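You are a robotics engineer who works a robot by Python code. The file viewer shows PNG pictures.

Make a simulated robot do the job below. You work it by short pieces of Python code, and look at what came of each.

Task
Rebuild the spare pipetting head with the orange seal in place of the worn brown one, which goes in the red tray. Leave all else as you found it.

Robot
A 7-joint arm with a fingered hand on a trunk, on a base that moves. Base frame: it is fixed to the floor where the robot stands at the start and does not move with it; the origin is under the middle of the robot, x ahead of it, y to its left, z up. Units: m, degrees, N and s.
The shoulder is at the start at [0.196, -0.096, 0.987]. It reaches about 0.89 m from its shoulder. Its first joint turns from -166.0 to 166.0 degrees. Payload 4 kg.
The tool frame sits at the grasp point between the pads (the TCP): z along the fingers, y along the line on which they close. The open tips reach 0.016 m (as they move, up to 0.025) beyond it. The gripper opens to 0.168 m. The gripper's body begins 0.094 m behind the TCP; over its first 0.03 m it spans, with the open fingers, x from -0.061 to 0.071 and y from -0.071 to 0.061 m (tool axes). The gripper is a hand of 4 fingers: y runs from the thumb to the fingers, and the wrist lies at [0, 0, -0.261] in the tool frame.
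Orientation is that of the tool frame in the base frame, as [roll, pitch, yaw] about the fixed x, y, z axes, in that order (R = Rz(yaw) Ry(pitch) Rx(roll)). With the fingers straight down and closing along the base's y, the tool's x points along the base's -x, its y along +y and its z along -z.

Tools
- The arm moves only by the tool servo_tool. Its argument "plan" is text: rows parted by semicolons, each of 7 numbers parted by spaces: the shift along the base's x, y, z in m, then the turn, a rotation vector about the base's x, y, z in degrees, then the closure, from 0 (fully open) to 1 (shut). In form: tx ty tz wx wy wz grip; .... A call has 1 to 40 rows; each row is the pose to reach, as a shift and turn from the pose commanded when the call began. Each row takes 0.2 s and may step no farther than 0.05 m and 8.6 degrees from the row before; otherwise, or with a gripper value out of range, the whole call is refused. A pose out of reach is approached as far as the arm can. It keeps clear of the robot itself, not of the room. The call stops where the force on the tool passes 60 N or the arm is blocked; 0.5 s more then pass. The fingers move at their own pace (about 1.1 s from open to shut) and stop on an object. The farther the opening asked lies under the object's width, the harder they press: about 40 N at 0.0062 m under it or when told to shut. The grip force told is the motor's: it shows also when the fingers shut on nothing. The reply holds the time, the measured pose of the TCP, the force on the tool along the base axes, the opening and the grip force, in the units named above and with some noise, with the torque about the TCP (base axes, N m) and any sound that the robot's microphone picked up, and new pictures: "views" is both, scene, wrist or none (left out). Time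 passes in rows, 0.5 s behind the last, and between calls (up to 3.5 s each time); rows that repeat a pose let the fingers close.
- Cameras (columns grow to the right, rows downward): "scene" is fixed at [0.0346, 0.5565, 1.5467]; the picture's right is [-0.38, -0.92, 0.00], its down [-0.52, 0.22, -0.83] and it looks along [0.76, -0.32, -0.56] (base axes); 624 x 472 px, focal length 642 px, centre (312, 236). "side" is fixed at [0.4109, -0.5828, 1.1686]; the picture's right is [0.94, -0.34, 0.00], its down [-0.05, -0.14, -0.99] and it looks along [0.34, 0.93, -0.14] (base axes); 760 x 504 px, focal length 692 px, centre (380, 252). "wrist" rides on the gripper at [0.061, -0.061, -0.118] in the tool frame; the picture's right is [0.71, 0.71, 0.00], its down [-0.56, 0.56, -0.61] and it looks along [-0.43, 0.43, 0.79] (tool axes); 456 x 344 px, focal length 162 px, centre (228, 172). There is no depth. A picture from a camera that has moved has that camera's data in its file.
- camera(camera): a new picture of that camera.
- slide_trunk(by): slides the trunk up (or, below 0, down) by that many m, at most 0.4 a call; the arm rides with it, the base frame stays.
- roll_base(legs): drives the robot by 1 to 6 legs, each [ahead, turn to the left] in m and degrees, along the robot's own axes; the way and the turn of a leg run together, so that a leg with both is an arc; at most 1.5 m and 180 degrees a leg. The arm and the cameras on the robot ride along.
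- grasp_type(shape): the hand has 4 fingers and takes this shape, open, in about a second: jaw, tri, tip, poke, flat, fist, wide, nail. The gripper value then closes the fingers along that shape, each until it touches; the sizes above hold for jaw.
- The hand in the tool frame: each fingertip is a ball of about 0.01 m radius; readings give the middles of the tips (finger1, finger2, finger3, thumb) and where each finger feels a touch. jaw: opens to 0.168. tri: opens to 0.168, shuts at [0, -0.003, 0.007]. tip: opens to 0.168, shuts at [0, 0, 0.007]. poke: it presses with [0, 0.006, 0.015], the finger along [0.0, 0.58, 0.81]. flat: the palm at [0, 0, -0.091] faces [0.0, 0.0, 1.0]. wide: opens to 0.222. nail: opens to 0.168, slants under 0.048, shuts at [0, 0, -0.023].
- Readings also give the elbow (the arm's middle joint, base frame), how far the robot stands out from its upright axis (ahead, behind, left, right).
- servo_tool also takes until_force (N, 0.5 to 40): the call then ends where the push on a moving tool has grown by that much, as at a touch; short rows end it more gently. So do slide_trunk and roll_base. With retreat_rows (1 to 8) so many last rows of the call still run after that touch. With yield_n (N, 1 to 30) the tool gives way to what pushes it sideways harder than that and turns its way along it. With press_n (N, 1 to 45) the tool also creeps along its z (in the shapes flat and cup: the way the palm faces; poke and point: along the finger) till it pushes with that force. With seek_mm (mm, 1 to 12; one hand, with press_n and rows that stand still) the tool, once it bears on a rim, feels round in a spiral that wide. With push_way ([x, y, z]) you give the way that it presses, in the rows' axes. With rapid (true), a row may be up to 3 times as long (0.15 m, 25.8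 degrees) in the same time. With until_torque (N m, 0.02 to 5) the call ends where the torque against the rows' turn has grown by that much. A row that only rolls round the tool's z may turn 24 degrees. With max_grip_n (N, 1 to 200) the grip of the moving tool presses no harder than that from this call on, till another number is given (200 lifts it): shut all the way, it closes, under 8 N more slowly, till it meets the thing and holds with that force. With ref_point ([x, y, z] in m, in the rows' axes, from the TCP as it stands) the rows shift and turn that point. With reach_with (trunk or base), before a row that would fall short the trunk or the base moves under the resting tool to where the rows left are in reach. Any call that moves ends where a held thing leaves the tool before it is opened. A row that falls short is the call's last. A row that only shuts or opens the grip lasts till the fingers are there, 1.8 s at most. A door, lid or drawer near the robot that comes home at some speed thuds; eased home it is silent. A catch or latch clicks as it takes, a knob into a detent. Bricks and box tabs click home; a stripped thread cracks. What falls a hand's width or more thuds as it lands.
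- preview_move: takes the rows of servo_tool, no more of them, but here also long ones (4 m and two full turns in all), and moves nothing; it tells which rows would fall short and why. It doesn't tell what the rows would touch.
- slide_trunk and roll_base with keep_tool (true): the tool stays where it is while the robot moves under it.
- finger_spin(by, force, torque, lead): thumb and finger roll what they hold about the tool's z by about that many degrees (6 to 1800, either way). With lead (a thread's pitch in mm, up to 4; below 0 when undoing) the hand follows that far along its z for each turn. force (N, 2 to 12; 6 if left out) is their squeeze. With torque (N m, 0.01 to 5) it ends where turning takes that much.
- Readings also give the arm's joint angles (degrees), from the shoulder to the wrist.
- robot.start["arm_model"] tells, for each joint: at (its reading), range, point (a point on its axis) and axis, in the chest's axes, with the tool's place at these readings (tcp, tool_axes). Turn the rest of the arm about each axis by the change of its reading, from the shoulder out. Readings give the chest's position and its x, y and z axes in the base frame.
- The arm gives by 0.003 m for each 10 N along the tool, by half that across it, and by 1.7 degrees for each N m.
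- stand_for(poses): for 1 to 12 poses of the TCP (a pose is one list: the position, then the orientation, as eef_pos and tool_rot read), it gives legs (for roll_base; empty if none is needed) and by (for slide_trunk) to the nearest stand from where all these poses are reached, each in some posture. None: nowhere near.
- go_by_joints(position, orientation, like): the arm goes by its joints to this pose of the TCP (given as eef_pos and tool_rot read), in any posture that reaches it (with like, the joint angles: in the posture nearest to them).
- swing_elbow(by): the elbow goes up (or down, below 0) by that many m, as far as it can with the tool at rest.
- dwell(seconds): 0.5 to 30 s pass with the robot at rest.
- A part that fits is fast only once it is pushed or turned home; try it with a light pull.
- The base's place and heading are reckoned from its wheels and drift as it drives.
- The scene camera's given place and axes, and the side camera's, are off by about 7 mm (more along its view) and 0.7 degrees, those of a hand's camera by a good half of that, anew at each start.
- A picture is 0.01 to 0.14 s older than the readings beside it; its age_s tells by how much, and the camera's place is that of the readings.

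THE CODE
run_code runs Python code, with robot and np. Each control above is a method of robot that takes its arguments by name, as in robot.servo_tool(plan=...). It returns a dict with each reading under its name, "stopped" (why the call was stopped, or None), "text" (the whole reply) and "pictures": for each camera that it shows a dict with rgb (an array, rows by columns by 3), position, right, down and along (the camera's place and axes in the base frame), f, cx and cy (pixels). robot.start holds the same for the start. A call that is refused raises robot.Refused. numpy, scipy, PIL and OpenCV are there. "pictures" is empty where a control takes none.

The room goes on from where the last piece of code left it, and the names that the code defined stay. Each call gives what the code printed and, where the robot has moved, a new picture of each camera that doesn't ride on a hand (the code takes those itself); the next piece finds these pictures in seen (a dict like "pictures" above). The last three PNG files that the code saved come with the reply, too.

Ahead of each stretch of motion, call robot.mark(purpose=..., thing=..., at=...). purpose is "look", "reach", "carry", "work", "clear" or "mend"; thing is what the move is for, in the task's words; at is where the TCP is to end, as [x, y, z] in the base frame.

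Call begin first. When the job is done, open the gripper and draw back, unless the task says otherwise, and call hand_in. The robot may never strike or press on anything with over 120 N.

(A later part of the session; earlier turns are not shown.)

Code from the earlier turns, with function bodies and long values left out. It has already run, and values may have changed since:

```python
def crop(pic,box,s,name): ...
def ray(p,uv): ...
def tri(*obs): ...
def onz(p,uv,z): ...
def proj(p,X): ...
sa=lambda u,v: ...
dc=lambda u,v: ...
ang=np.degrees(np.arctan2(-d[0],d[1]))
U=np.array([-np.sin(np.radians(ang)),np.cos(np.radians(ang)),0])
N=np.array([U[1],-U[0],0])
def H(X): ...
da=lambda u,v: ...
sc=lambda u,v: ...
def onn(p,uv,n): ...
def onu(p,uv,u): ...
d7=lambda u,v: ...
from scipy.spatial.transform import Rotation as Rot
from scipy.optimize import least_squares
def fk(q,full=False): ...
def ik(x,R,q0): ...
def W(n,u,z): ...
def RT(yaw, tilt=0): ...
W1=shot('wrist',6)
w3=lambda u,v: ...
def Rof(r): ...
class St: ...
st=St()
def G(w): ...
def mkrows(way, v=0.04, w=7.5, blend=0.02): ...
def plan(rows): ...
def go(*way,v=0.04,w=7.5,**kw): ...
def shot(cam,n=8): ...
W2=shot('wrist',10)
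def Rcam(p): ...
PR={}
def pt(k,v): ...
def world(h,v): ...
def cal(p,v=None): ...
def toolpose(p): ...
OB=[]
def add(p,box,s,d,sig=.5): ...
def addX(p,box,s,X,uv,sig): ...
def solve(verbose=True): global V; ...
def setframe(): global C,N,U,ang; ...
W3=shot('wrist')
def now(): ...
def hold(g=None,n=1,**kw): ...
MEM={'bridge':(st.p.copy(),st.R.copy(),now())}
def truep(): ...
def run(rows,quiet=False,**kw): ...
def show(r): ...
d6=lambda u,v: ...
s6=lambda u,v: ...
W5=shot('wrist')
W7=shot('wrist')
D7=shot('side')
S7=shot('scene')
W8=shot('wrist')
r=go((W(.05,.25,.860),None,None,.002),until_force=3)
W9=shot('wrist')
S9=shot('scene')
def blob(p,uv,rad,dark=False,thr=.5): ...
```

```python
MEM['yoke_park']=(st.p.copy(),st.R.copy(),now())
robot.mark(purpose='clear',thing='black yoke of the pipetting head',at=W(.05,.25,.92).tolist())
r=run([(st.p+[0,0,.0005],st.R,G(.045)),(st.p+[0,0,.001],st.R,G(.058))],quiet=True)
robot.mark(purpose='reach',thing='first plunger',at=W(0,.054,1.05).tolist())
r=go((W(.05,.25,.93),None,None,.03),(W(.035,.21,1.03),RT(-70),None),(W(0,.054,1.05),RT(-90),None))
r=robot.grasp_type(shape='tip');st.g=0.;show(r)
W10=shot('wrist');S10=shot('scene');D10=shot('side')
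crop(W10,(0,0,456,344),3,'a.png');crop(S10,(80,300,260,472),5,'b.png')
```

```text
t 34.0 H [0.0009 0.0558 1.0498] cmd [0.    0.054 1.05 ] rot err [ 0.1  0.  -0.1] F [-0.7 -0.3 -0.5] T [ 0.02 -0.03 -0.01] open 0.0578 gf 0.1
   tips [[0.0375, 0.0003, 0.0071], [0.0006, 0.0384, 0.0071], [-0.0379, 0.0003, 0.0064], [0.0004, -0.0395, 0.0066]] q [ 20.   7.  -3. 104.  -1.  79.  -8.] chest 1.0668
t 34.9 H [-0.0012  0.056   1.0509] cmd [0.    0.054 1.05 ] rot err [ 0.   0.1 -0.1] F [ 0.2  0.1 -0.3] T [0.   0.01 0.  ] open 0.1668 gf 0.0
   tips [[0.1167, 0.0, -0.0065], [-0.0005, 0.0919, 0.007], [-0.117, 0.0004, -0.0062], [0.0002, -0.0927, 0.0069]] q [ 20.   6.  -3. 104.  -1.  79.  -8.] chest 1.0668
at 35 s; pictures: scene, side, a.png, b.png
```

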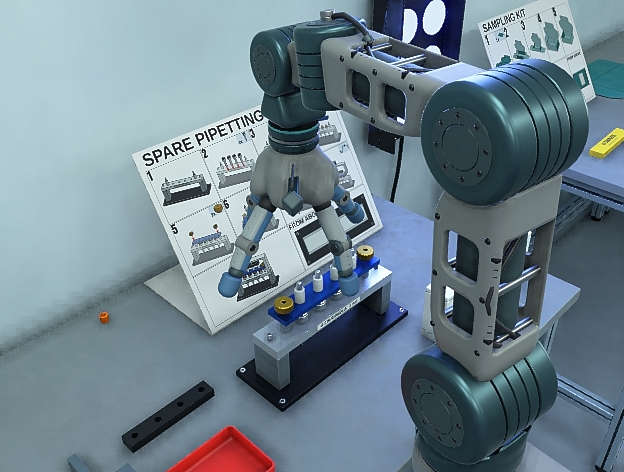

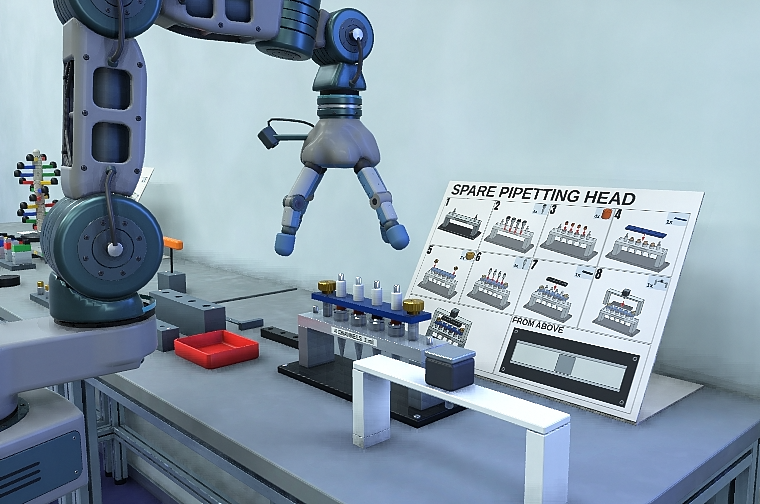

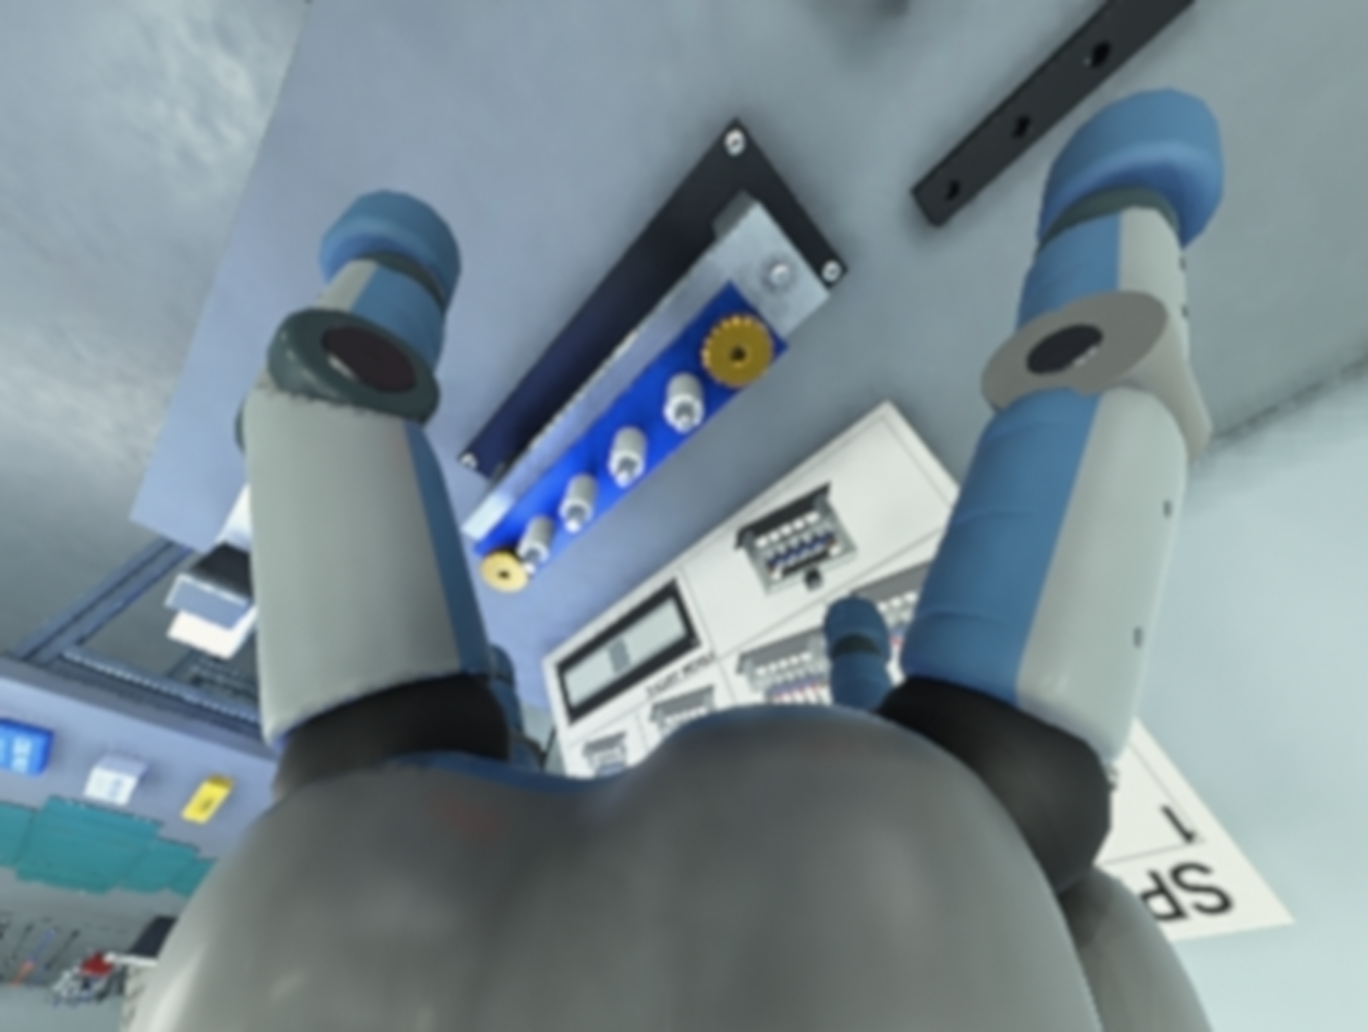

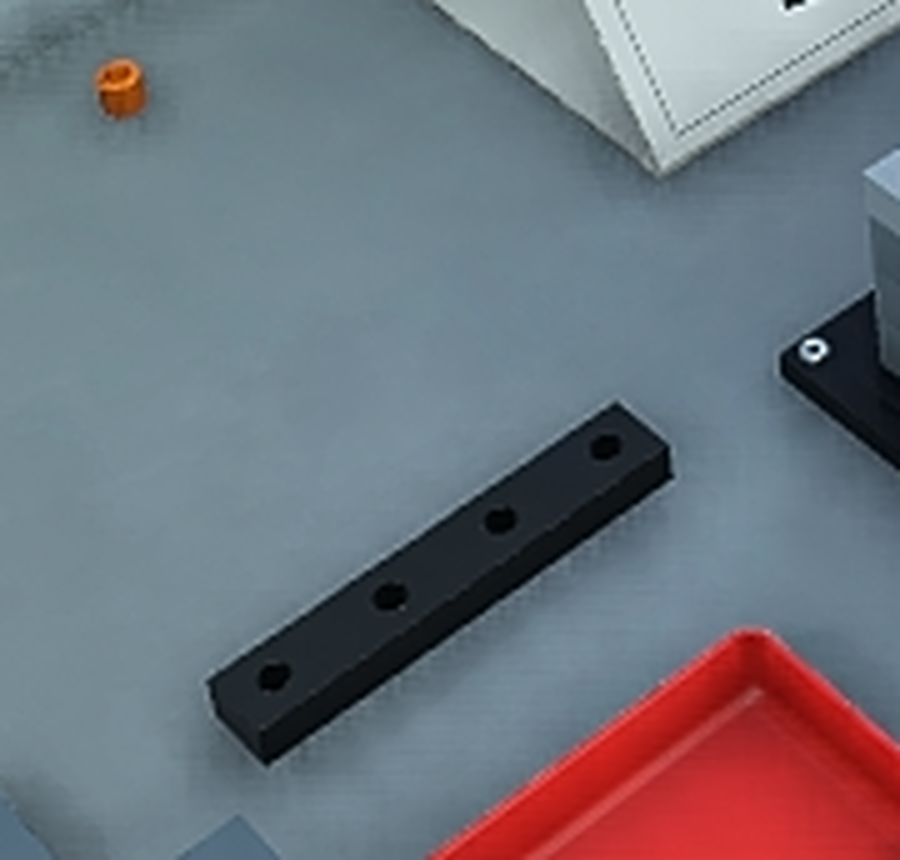

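```python
def cal(p,v=None):
    v=v or V;c=p['cam'];R=Rcam(p);pos=np.array(p['position'],float)
    if 'sid' in p and p['sid']+'x' in v:
        s=p['sid'];tp,_=toolpose(p);dR=Rot.from_rotvec(np.radians([v[s+'a'],v[s+'b'],v[s+'c']])).as_matrix()
        pos=tp+dR@(pos-tp)+np.array([v[s+'x'],v[s+'y'],v[s+'z']]);R=dR@R
    pos=pos+R@np.array([v[c+'t%d'%i] for i in range(3)])
    R=R@Rot.from_rotvec(np.radians([v[c+'r%d'%i] for i in range(3)])).as_matrix()
    q=dict(p);q.update(position=pos,right=R[:,0],down=R[:,1],along=R[:,2]);return q
def reg(p,s):
    p['sid']=s
    for k in'xyz':PR[s+k]=(0,.001)
    for k in'abc':PR[s+k]=(0,.15)
for s,p in dict(W1=W1,W2=W2,W3=W3,W5=W5,W7=W7,W8=W8,W9=W9,W10=W10).items(): reg(p,s+'_')
# fingertip observations in the wrist picture ride with the tool: drop them, keep those of the fixed cameras
OB[:]=[o for o in OB if not(o[0] is W2 and not isinstance(o[1],str))]
for p in(W8,W9):
    for k,rad in(('screwFL',12),('screwBL',7)): OB.append((p,k,blob(p,proj(cal(p),world(pt(k,V),V)),rad),.5))
for k,uv,rad,dk in(('screwFL',(735,141),5,0),('screwBL',(831,271),4,0),('nutL',(738,354),3.5,1),('nutR',(504,574),2.5,1)):
    b=blob(W10,np.array(uv)/3,rad,dk);print(k,b*3);OB.append((W10,k,b,.35))
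add(W10,(0,0),3,dict(screwFR=(469,461)),.7)
def solve(verbose=True):
    global V
    ks=list(PR);x0=np.array([PR[k][0] for k in ks]);s0=np.array([PR[k][1] for k in ks])
    def f(x):
        v=dict(zip(ks,x0+x*s0));cc={};res=[]
        for p,k,uv,sig in OB:
            if id(p) not in cc: cc[id(p)]=cal(p,v)
            X=world(pt(k,v),v) if isinstance(k,str) else k
            res+=list((proj(cc[id(p)],X)-uv)/sig)
        return np.r_[res,x]
    xi=np.array([(V.get(k,PR[k][0])-PR[k][0])/PR[k][1] for k in ks])
    s=least_squares(f,xi,loss='soft_l1',f_scale=2.,max_nfev=15);V=dict(zip(ks,x0+s.x*s0))
    sd=np.sqrt(np.diag(np.linalg.inv(s.jac.T@s.jac)))*s0
    if verbose:
        print(', '.join('%s %.4f(%.4f)'%(k,V[k],e) for k,e in zip(ks,sd) if '_' not in k and k[:4] not in('scen','side')))
        for k in ks:
            if k.endswith('_x'): print('  ',k[:-2],(np.array([V[k],V[k[:-1]+'y'],0])@np.array([N,U]).T*1000).round(1),round(V[k[:-1]+'z']*1000,1),end=';')
        print()
        for i,(p,k,uv,sig) in enumerate(OB):
            e=s.fun[2*i:2*i+2]
            if np.abs(e).max()>2.2: print('  res',p['cam'],k,(e*sig).round(1))
    print('centre',H([V['cx'],V['cy'],0]),'dang',round(V['ang']-ang,2))
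solve()
```

```text
screwFL [734.9638 141.5911]
screwBL [831.4616 271.2689]
nutL [738.1468 354.553 ]
nutR [503.8905 574.782 ]
wristt0 0.0004(0.0008), wristr0 -0.1287(0.1251), wristt1 0.0001(0.0008), wristr1 -0.4725(0.1392), wristt2 -0.0017(0.0009), wristr2 -0.1111(0.1334), cx 0.6975(0.0006), cy 0.2766(0.0007), ang 23.5745(0.1523), sn 0.0421(0.0002), su 0.1325(0.0004), zs 0.8600(0.0010), tn 0.0192(0.0003), tu 0.1209(0.0004), ztop 1.0266(0.0007), m 0.0172(0.0001), zm 1.0611(0.0007), bn 0.0248(0.0003), bu 0.1217(0.0004), zb 0.9333(0.0009), ln -0.1100(0.0011), lu 0.3759(0.0013), lp 0.0501(0.0004), zl 0.8829(0.0015), la -0.0003(0.0019), hn -0.0299(0.0013), hu 0.3759(0.0014), zh 0.9041(0.0015), sealn 0.2952(0.0017), sealu 0.2115(0.0010), zt 0.8492(0.0015), pn 0.0490(0.0011), pu 0.1395(0.0011), pitch 0.0359(0.0002), zy 1.0038(0.0007), zn 0.9838(0.0009), nu 0.0840(0.0004), pinu 0.1110(0.0050), zpin 0.9410(0.0100)
   W1 [-0.2 -0. ] 0.1;   W2 [-0.4 -0.2] 0.2;   W3 [-0.4 -0.1] -0.2;   W5 [-0.2 -0.2] 0.5;   W7 [-0.1  0.2] -0.7;   W8 [ 0.1 -0.8] 0.5;   W9 [0.1 0.1] -0.2;   W10 [ 0.9 -0.5] -0.1;
  res scene topBR [-2.1 -0.3]
  res side topFR [ 0.5 -1.2]
  res scene [0.6816 0.2914 1.0964] [ 2.7 -0.9]
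  res side [0.6602 0.2425 1.0967] [ 2.3 -0.5]
  res scene beamFL [-1.3 -0.2]
centre [-0.001   0.0001  0.    ] dang 0.06
at 35 s; pictures: none, as the robot has not moved
```

```python
setframe()
PU=[.054,.018,-.018,-.054];YP=-73
robot.mark(purpose='reach',thing='first plunger',at=W(0,PU[0],.987).tolist())
r=go((W(0,PU[0],1.025),RT(YP),G(.034),.01),(W(0,PU[0],.9875),None,G(.028),.015))
W11=shot('wrist');S11=shot('scene');D11=shot('side')
crop(W11,(140,20,340,240),5,'a.png');crop(S11,(230,200,400,340),6,'b.png');crop(D11,(280,210,440,350),7,'c.png')
```

```text
t 37.0 H [0.0005 0.0552 0.9883] cmd [-0.      0.054   0.9875] rot err [-0.   0.2  0. ] F [1.1 0.3 0. ] T [ 0.01 -0.03 -0.02] open 0.0362 gf 2.4
   tips [[0.1233, 0.0003, -0.0125], [-0.0004, 0.0281, 0.0072], [-0.1243, 0.0, -0.0124], [-0.0007, -0.0261, 0.0056]] q [ 22.   3.  -1. 114.  -0.  67. -25.] chest 1.0668
at 37 s; pictures: scene, side, a.png, b.png, c.png
```

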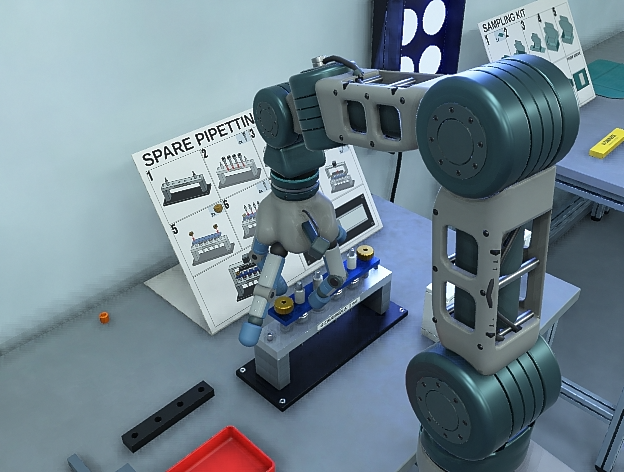

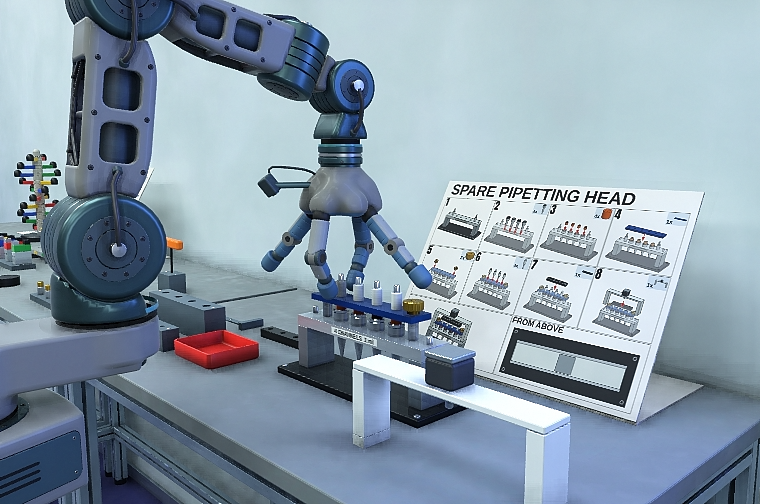

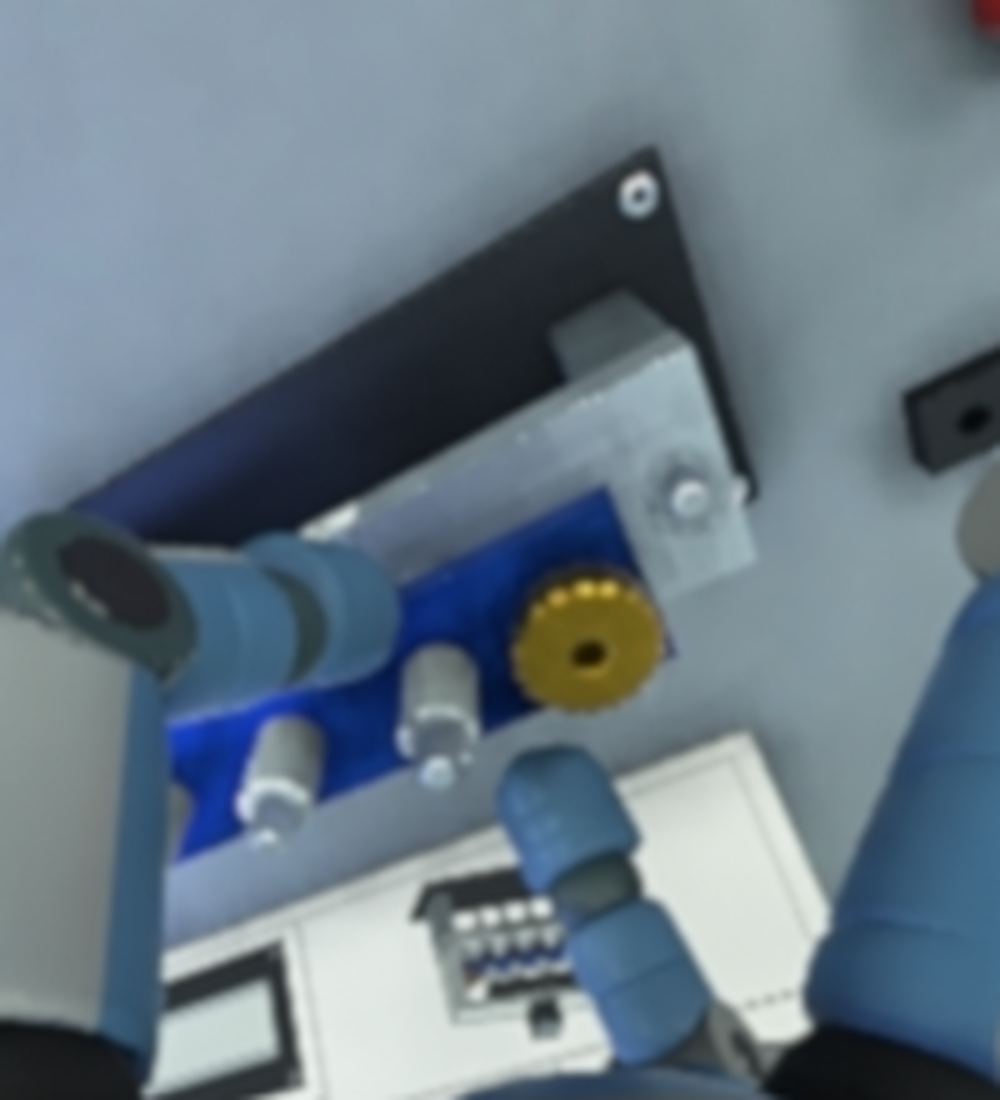

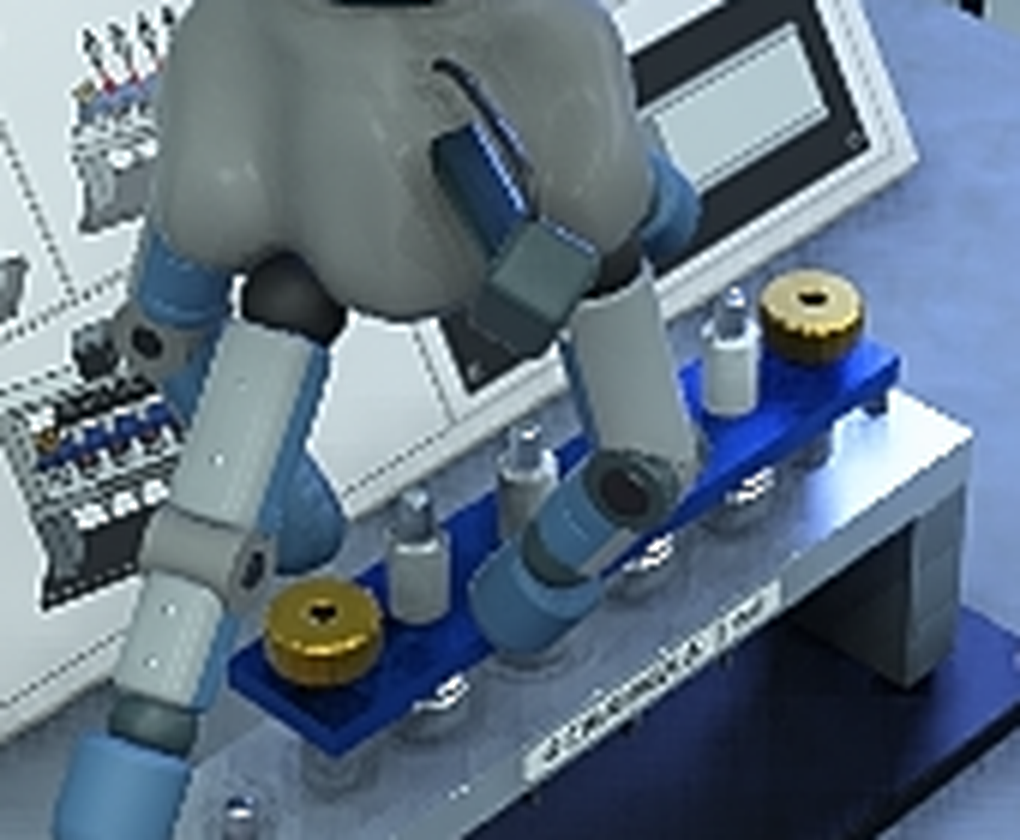

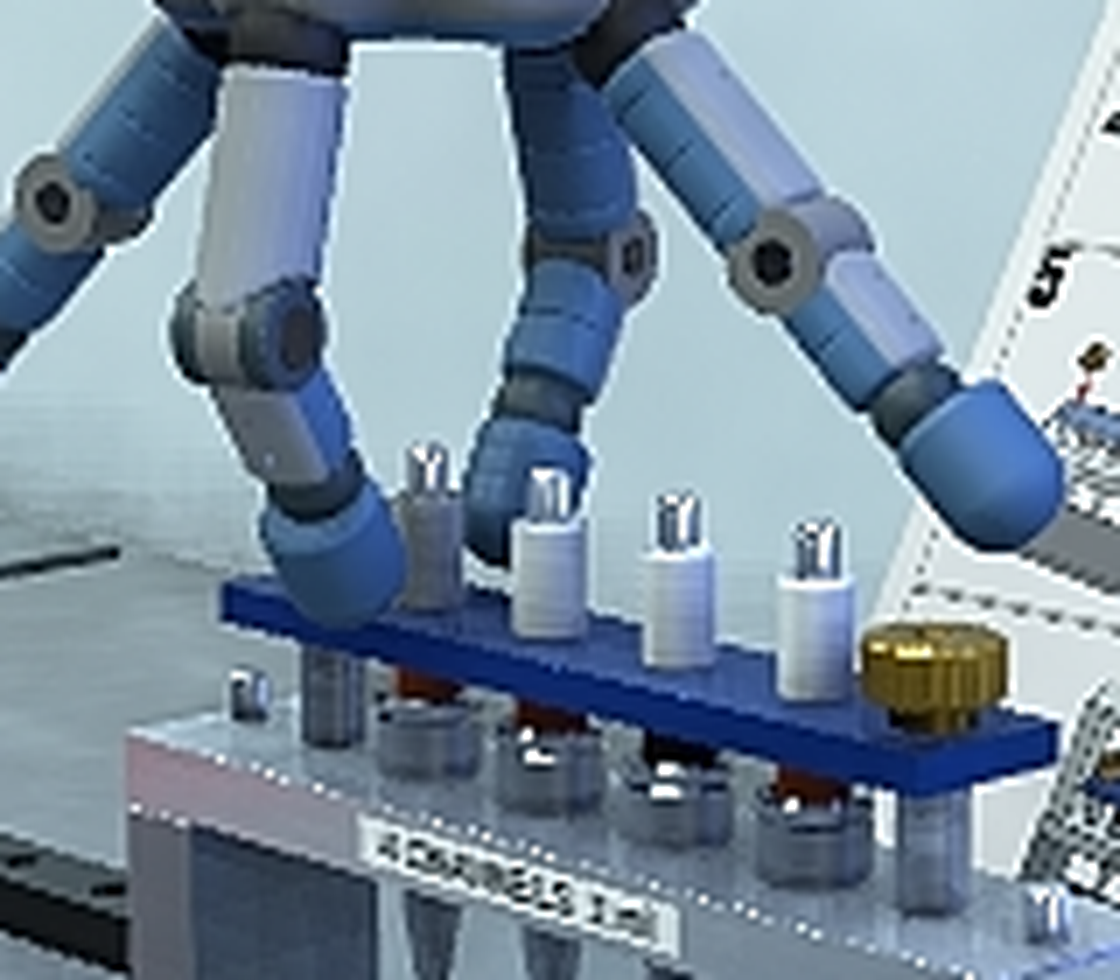

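```python
def locate(p,feats,verbose=True):
    # feats: list of (name or H-point, radius px, dark) or (name, uv); returns the tool's place in H
    obs=[]
    for f in feats:
        X=world(pt(f[0],V),V) if isinstance(f[0],str) else W(*f[0])
        uv=np.array(f[1]) if len(f)==2 else blob(p,proj(cal(p),X),f[1],f[2]);obs.append((X,uv))
    q=dict(p);q['sid']='tmp_'
    def fn(x):
        v=dict(V);v.update({'tmp_'+k:x[i]*(.0012 if i<3 else .12) for i,k in enumerate('xyzabc')});c=cal(q,v)
        return np.r_[np.concatenate([(proj(c,X)-uv)/.3 for X,uv in obs]),x]
    s=least_squares(fn,np.zeros(6));t=H(toolpose(p)[0]+s.x[:3]*.0012)
    if verbose: print('located',t,'read',H(toolpose(p)[0]),'res',(s.fun[:-6]*.3).round(1))
    locate.obs=obs
    return t
t=locate(W11,[('screwFL',6.5,0),('nutL',4.5,1)])
print(H(r['eef_pos']))
```

```text
located [0.001  0.055  0.9879] read [0.0005 0.0552 0.9884] res [ 0.1  0.1 -0.1 -0.1]
[0.0001 0.0546 0.9881]
at 37 s; pictures: none, as the robot has not moved
```

```python
p=W(-.0008,PU[0]-.001,.987)
r=run([(p,st.R,G(.02)),(p,st.R,1.),(p,st.R,1.)],max_grip_n=15)
Wg=shot('wrist');t=locate(Wg,[('screwFL',6.5,0),('nutL',4.5,1)])
MEM['pl1']=(st.p.copy(),st.R.copy(),t)
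robot.mark(purpose='carry',thing='first plunger',at=W(0,PU[0],1.035).tolist())
r=go((p+[0,0,.048],None,None,.005),until_force=14)
W12=shot('wrist');S12=shot('scene');D12=shot('side')
crop(Wg,(170,90,290,210),8,'a.png');crop(W12,(170,70,290,210),8,'b.png');crop(D12,(280,190,440,350),7,'c.png')
```

```text
t 39.1 H [-0.0009  0.0548  0.9881] cmd [-0.0008  0.053   0.987 ] rot err [-0.   0.1 -0. ] F [-0.1 -1.4 -0.2] T [-0.01 -0.01 -0.02] open 0.0113 gf 14.9
   tips [[0.1072, 0.0003, 0.0003], [0.0003, 0.0134, 0.0067], [-0.1071, -0.0002, 0.0007], [0.0004, -0.0124, 0.0065]] q [ 22.   3.  -1. 115.  -0.  67. -25.] chest 1.0668
   > mean force: [0.27, -0.01, 0.05]
   > touch: [-, [0.0001, 0.0072, 0.0067], -, [0.0003, -0.0067, 0.0061]]
located [-0.0007  0.0538  0.9875] read [-0.0009  0.0548  0.9881] res [ 0.1  0.1 -0.1 -0.1]
t 41.7 H [0.001  0.0546 1.0364] cmd [-0.0008  0.053   1.035 ] rot err [0.1 0.2 0. ] F [ 0.   0.3 -0.8] T [ 0.01 -0.02  0.  ] open 0.0113 gf 14.7
   tips [[0.0978, -0.0004, 0.0046], [0.0003, 0.0134, 0.0067], [-0.0974, 0.0005, 0.005], [0.0004, -0.0124, 0.0065]] q [ 22.   3.  -3. 107.  -0.  76. -25.] chest 1.0668
   > touch: [-, [-0.0004, 0.0073, 0.0057], -, [0.0004, -0.0069, 0.0061]]
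at 42 s; pictures: scene, side, a.png, b.png, c.png
```

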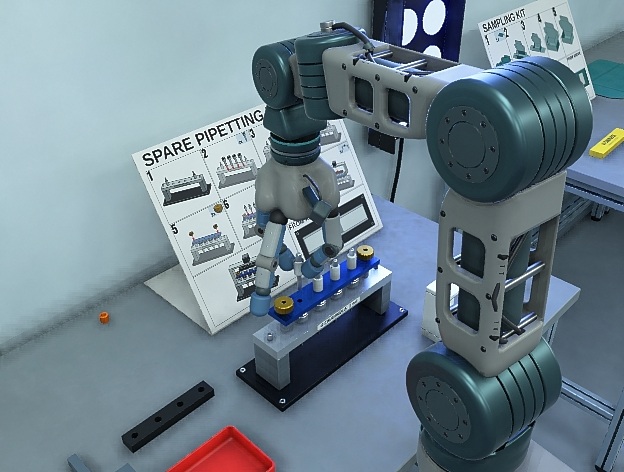

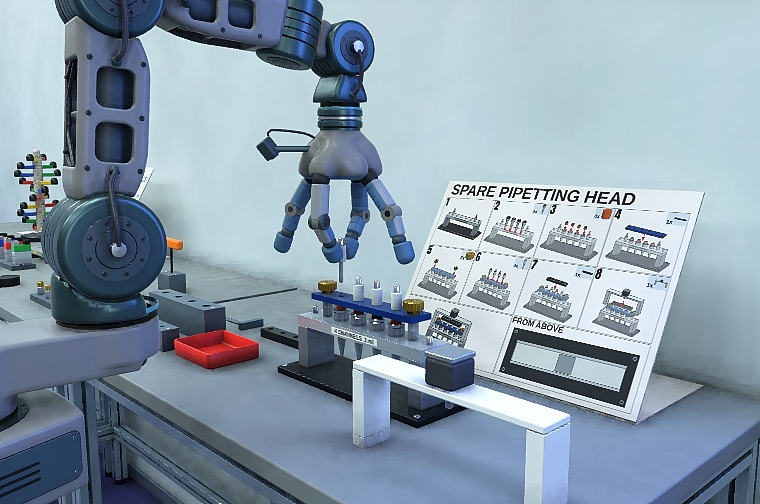

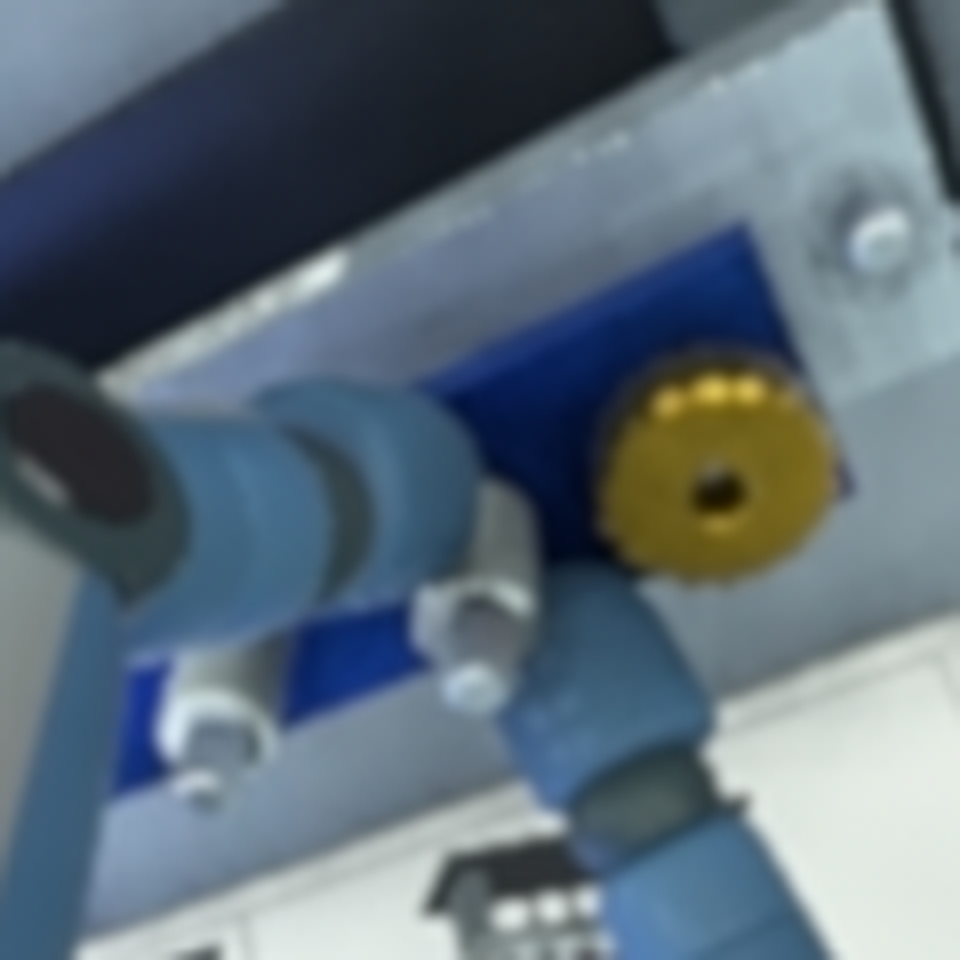

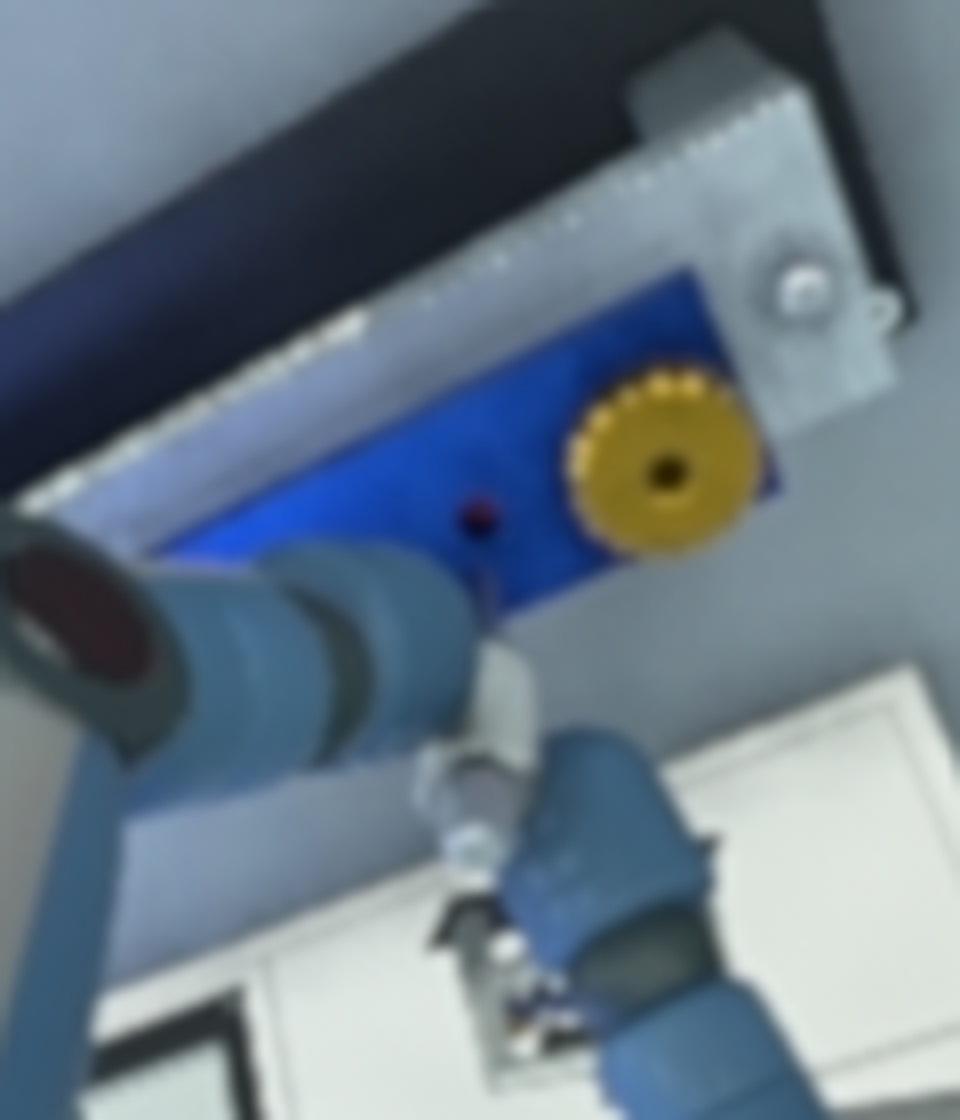

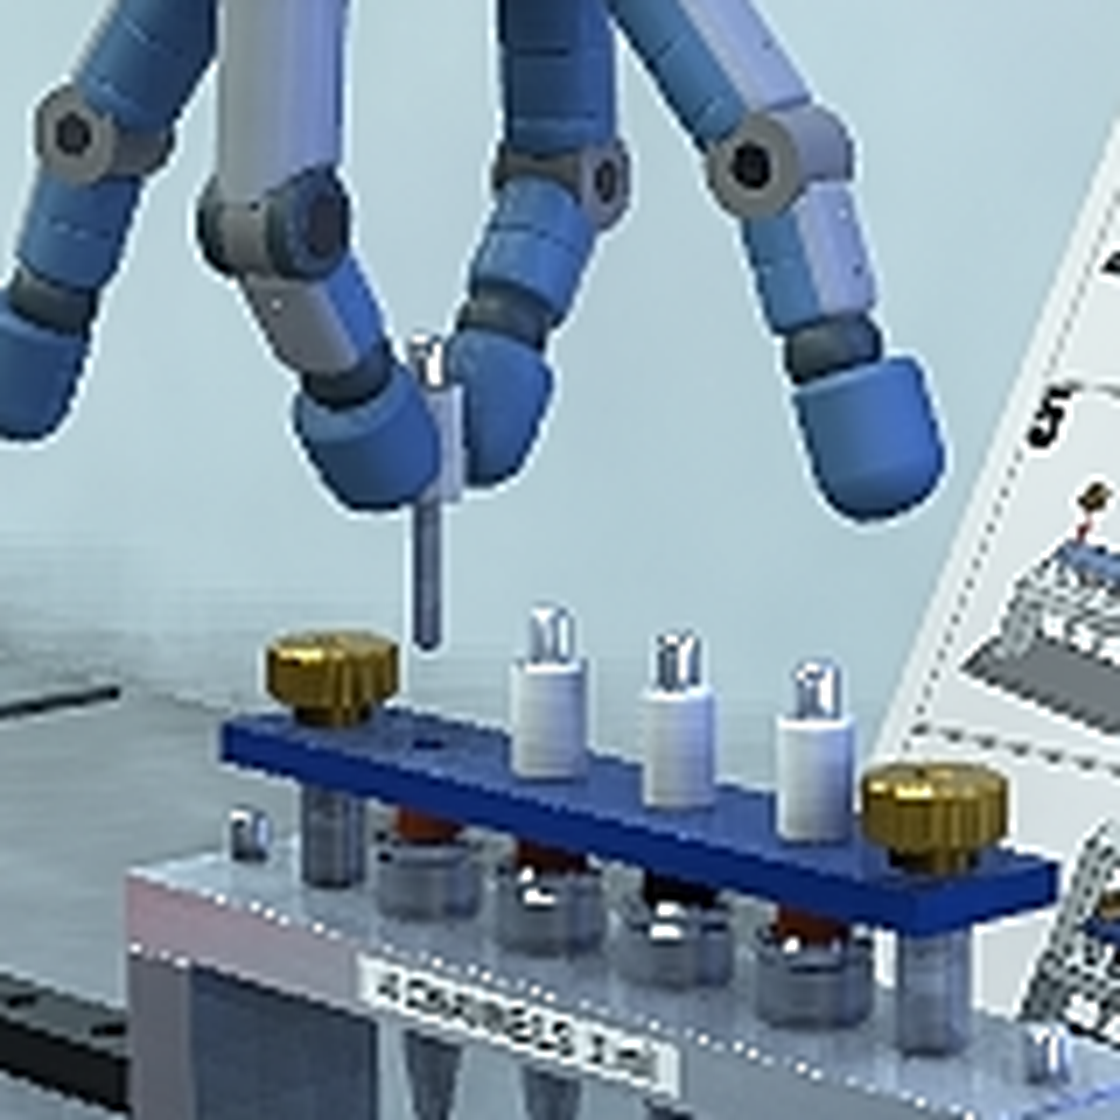

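```python
t12=locate(W12,[('screwFL',5,0),('nutL',3.5,1),((0,.054,.9675),4,1)])
print('rod tip',H(onn(cal(D12),(280+428/7,190+651/7),t12[0])),'head bottom',H(onn(cal(D12),(280+432/7,190+498/7),t12[0])),'hole',H(onn(cal(D12),(280+428/7,190+743/7),0)))
LH=lambda i:np.array(pt('l%d'%i,V))
h=LH(1);print(h)
robot.mark(purpose='carry',thing='first plunger',at=W(h[0],h[1],.903).tolist())
r=go((W(-.01,.07,1.055),None,None,.02),(W(-.09,.30,1.01),None,None),(W(h[0],h[1],.97),None,None),(W(h[0],h[1],.940),None,None,.02))
W13=shot('wrist');D13=shot('side')
crop(W13,(140,20,360,220),5,'a.png');crop(D13,(80,220,240,380),6,'c.png')
```

```text
located [-0.0004  0.0534  1.0346] read [0.001  0.0546 1.0364] res [ 0.1  0.3  0.1  0.4 -0.3 -0.8]
rod tip [-0.0004  0.0537  0.9858] head bottom [-0.0004  0.052   1.0165] hole [-0.      0.0544  0.9672]
[-0.11    0.3759  0.8829]
t 44.8 H [-0.1103  0.378   0.9392] cmd [-0.11    0.3759  0.94  ] rot err [-0.   0.2  0.1] F [-1.3 -1.2  0.6] T [ 0.05  0.03 -0.01] open 0.0112 gf 15.3
   tips [[0.0978, -0.0004, 0.0046], [0.0003, 0.0134, 0.0067], [-0.0988, -0.0007, 0.0043], [0.0004, -0.0124, 0.0065]] q [-17.  -4.  -3. 127.  -0.  56.  21.] chest 1.0668
   > touch: [-, [0.0009, 0.0073, 0.0064], -, [-0.0001, -0.0061, 0.0062]]
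at 45 s; pictures: scene, side, a.png, c.png
```

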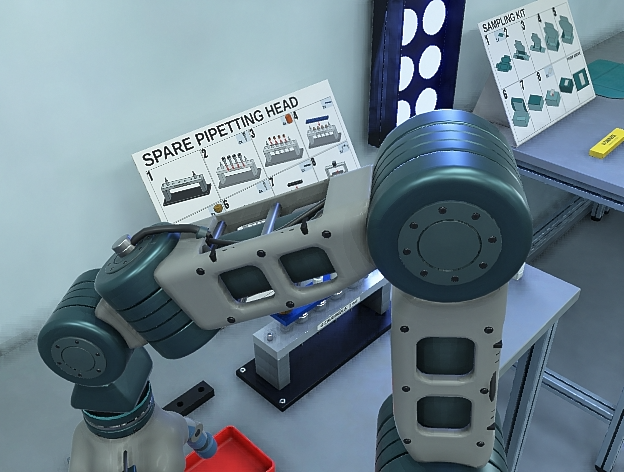

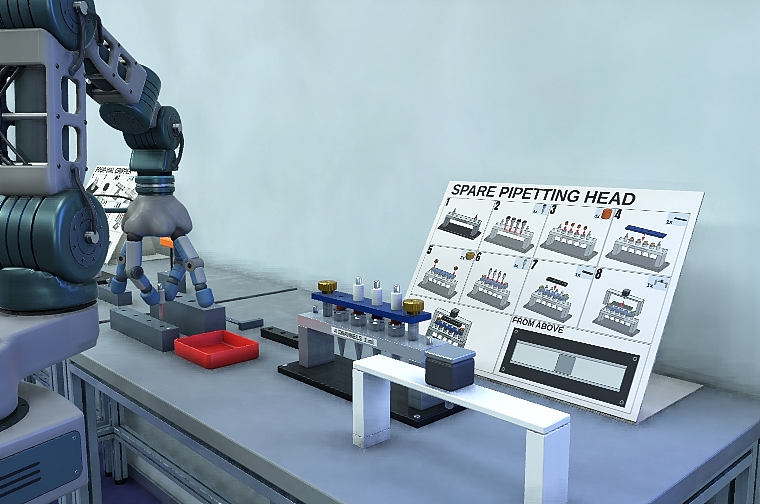

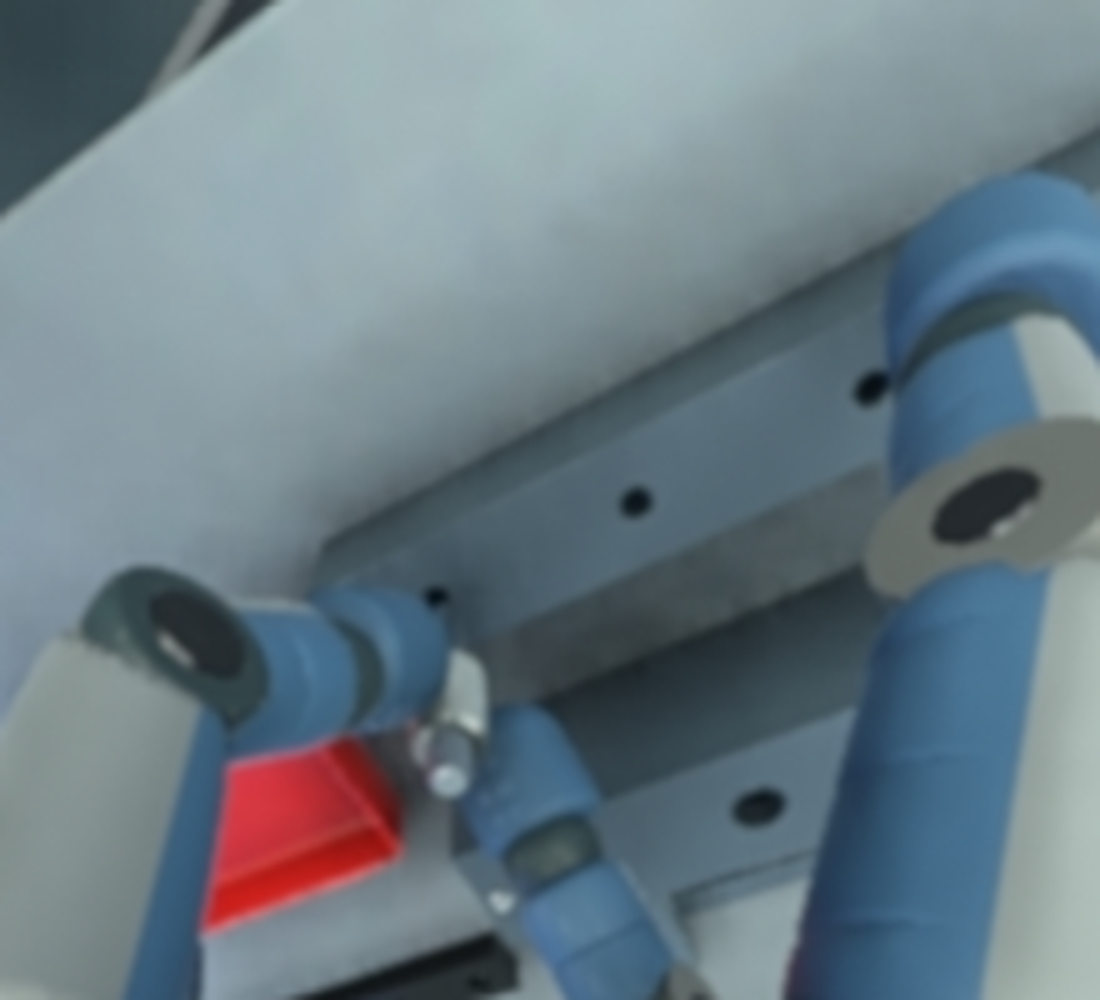

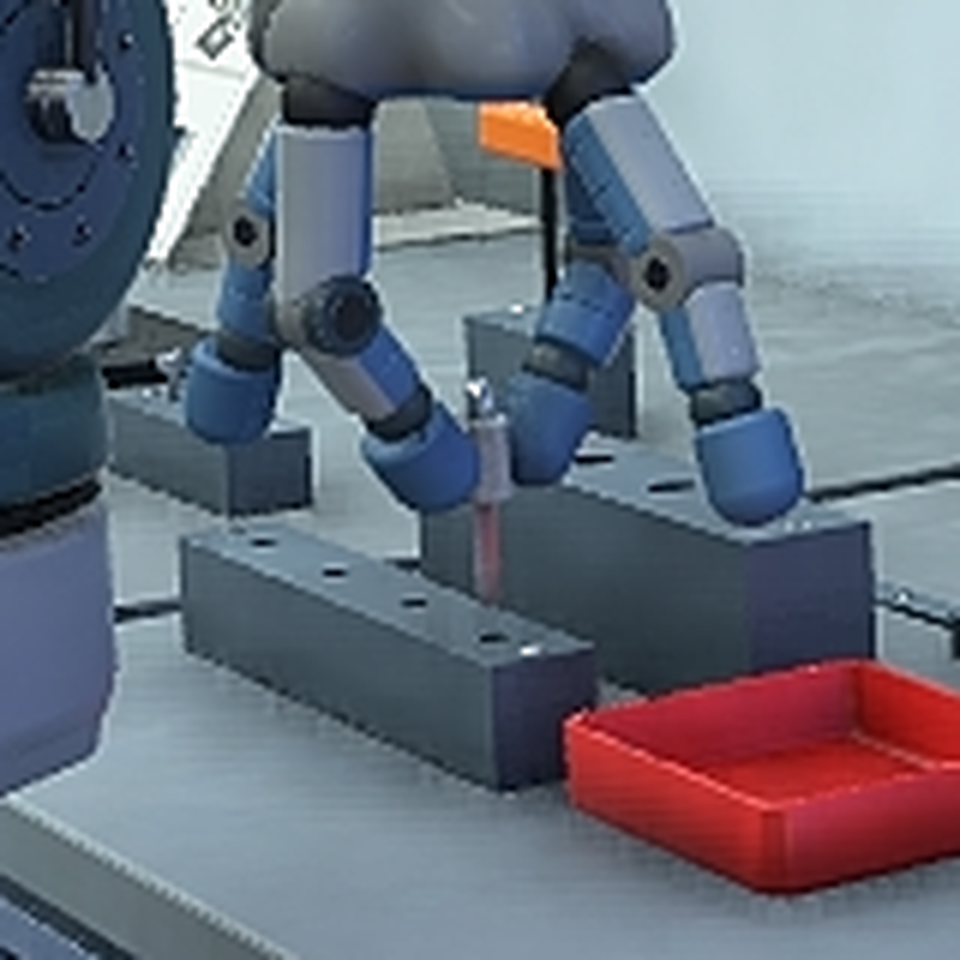

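```python
for s,p in dict(W11=W11,Wg1=Wg,W12=W12,W13=W13).items(): reg(p,s+'_')
for p,fs in((W11,[('screwFL',6.5,0),('nutL',4.5,1)]),(Wg,[('screwFL',6.5,0),('nutL',4.5,1)]),(W12,[('screwFL',5,0),('nutL',3.5,1)])):
    for k,rad,dk in fs: OB.append((p,k,blob(p,proj(cal(p),world(pt(k,V),V)),rad,dk),.35))
for k,uv,rad in(('l2',(636,502),5),('t2',(759,807),7)):
    b=blob(W13,(140+uv[0]/5,20+uv[1]/5),rad,True);print(k,(b-[140,20])*5);OB.append((W13,k,b,.3))
add(W13,(140,20),5,dict(l3=(871,388),l1=(435,597)),.45)
add(D13,(80,220),6,dict(l1=(492,638),l2=(414,602),l3=(336,572),l4=(263,542)),.3)
solve()
c=cal(W13);tp=toolpose(W13)[0]+[V['W13_'+k] for k in 'xyz'];print('tool',H(tp),'hole',H(world(pt('l1',V),V)))
print('rod tip side',H(onu(cal(D13),(80+489/6,220+603/6),H(tp)[1])),'rod top',H(onu(cal(D13),(80+487/6,220+505/6),H(tp)[1])),'pin',H(onu(cal(D13),(80+482/6,220+385/6),H(tp)[1])))
print('axis in wrist',[(proj(c,tp+[0,0,z])-[140,20])*5 for z in(.014,-.018,-.049,-.056)])
```

```text
l2 [636.0745 502.6522]
t2 [759.2401 807.2479]
wristt0 0.0003(0.0007), wristr0 -0.1583(0.1196), wristt1 0.0000(0.0007), wristr1 -0.4658(0.1304), wristt2 -0.0015(0.0009), wristr2 -0.1146(0.1211), cx 0.6976(0.0005), cy 0.2768(0.0006), ang 23.5758(0.1382), sn 0.0422(0.0002), su 0.1324(0.0003), zs 0.8599(0.0010), tn 0.0192(0.0003), tu 0.1209(0.0004), ztop 1.0265(0.0007), m 0.0172(0.0001), zm 1.0611(0.0007), bn 0.0249(0.0003), bu 0.1217(0.0004), zb 0.9333(0.0008), ln -0.1103(0.0009), lu 0.3756(0.0009), lp 0.0500(0.0003), zl 0.8829(0.0011), la 0.0002(0.0018), hn -0.0301(0.0010), hu 0.3757(0.0009), zh 0.9039(0.0012), sealn 0.2952(0.0017), sealu 0.2115(0.0010), zt 0.8492(0.0015), pn 0.0490(0.0011), pu 0.1395(0.0011), pitch 0.0359(0.0002), zy 1.0037(0.0007), zn 0.9840(0.0008), nu 0.0841(0.0004), pinu 0.1110(0.0050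), zpin 0.9410(0.0100)
   W1 [-0.2 -0.2] -0.2;   W2 [-0.4 -0.1] 0.3;   W3 [-0.3 -0. ] -0.1;   W5 [-0.2 -0. ] 0.6;   W7 [-0.1  0.3] -0.6;   W8 [ 0.1 -0.7] 0.6;   W9 [0.1 0.2] -0.1;   W10 [ 1.  -0.3] 0.1;   W11 [0.5 0.1] -0.1;   Wg1 [ 0.2 -0.6] -0.2;   W12 [-1.  -0.8] -0.6;   W13 [0.1 0.4] 0.4;
  res scene topBR [-2.2 -0.3]
  res side topFR [ 0.5 -1.2]
  res scene [0.6816 0.2914 1.0964] [ 2.8 -0.9]
  res scene [0.7308 0.2706 1.0966] [2.3 1.7]
  res side [0.6602 0.2425 1.0967] [ 2.3 -0.4]
  res scene beamFL [-1.3 -0.2]
centre [0.0001 0.0001 0.    ] dang 0.0
tool [-0.1102  0.3784  0.9396] hole [-0.1102  0.3757  0.8829]
rod tip side [-0.1099  0.3784  0.8918] rod top [-0.1091  0.3784  0.9188] pin [-0.1088  0.3784  0.9518]
axis in wrist [array([444.7129, 782.9841]), array([445.2624, 681.0767]), array([445.6526, 608.715 ]), array([445.727 , 594.9311])]
at 45 s; pictures: none, as the robot has not moved
```

```python
def rel(dn=0,du=0,dz=0): return st.p+N*dn+U*du+np.array([0,0,dz])
p=rel(-.0002,-.0027,0)
r=go((p+[0,0,-.005],None,None,.0025),(p+[0,0,-.0385],None,None,.004),until_force=3)
W14=shot('wrist');D14=shot('side')
t=locate(W14,[('l2',6,1),('t2',9,1)])
crop(W14,(140,20,360,220),5,'a.png');crop(D14,(80,220,240,380),6,'c.png')
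```

```text
t 48.0 H [-0.1099  0.3741  0.903 ] cmd [-0.1102  0.3732  0.903 ] rot err [0.1 0.2 0. ] F [-0.8 -0.4  0.6] T [-0.01  0.01  0.02] open 0.0112 gf 14.8
   tips [[0.0978, -0.0004, 0.0046], [0.0003, 0.0134, 0.0067], [-0.0988, -0.0007, 0.0043], [0.0004, -0.0124, 0.0065]] q [-17.  -4.   1. 131.  -0.  48.  20.] chest 1.0668
   > touch: [-, [0.0003, 0.0072, 0.0059], -, [-0.0006, -0.0071, 0.0061]]
   > stopped in row 12: the force on the tool changed by as much as was asked; the commanded pose now lies on the row's line, as far along as the tool got
located [-0.1099  0.3751  0.9016] read [-0.1099  0.3741  0.903 ] res [-0.3  0.3  0.5 -0.4]
at 48 s; pictures: scene, side, a.png, c.png
```

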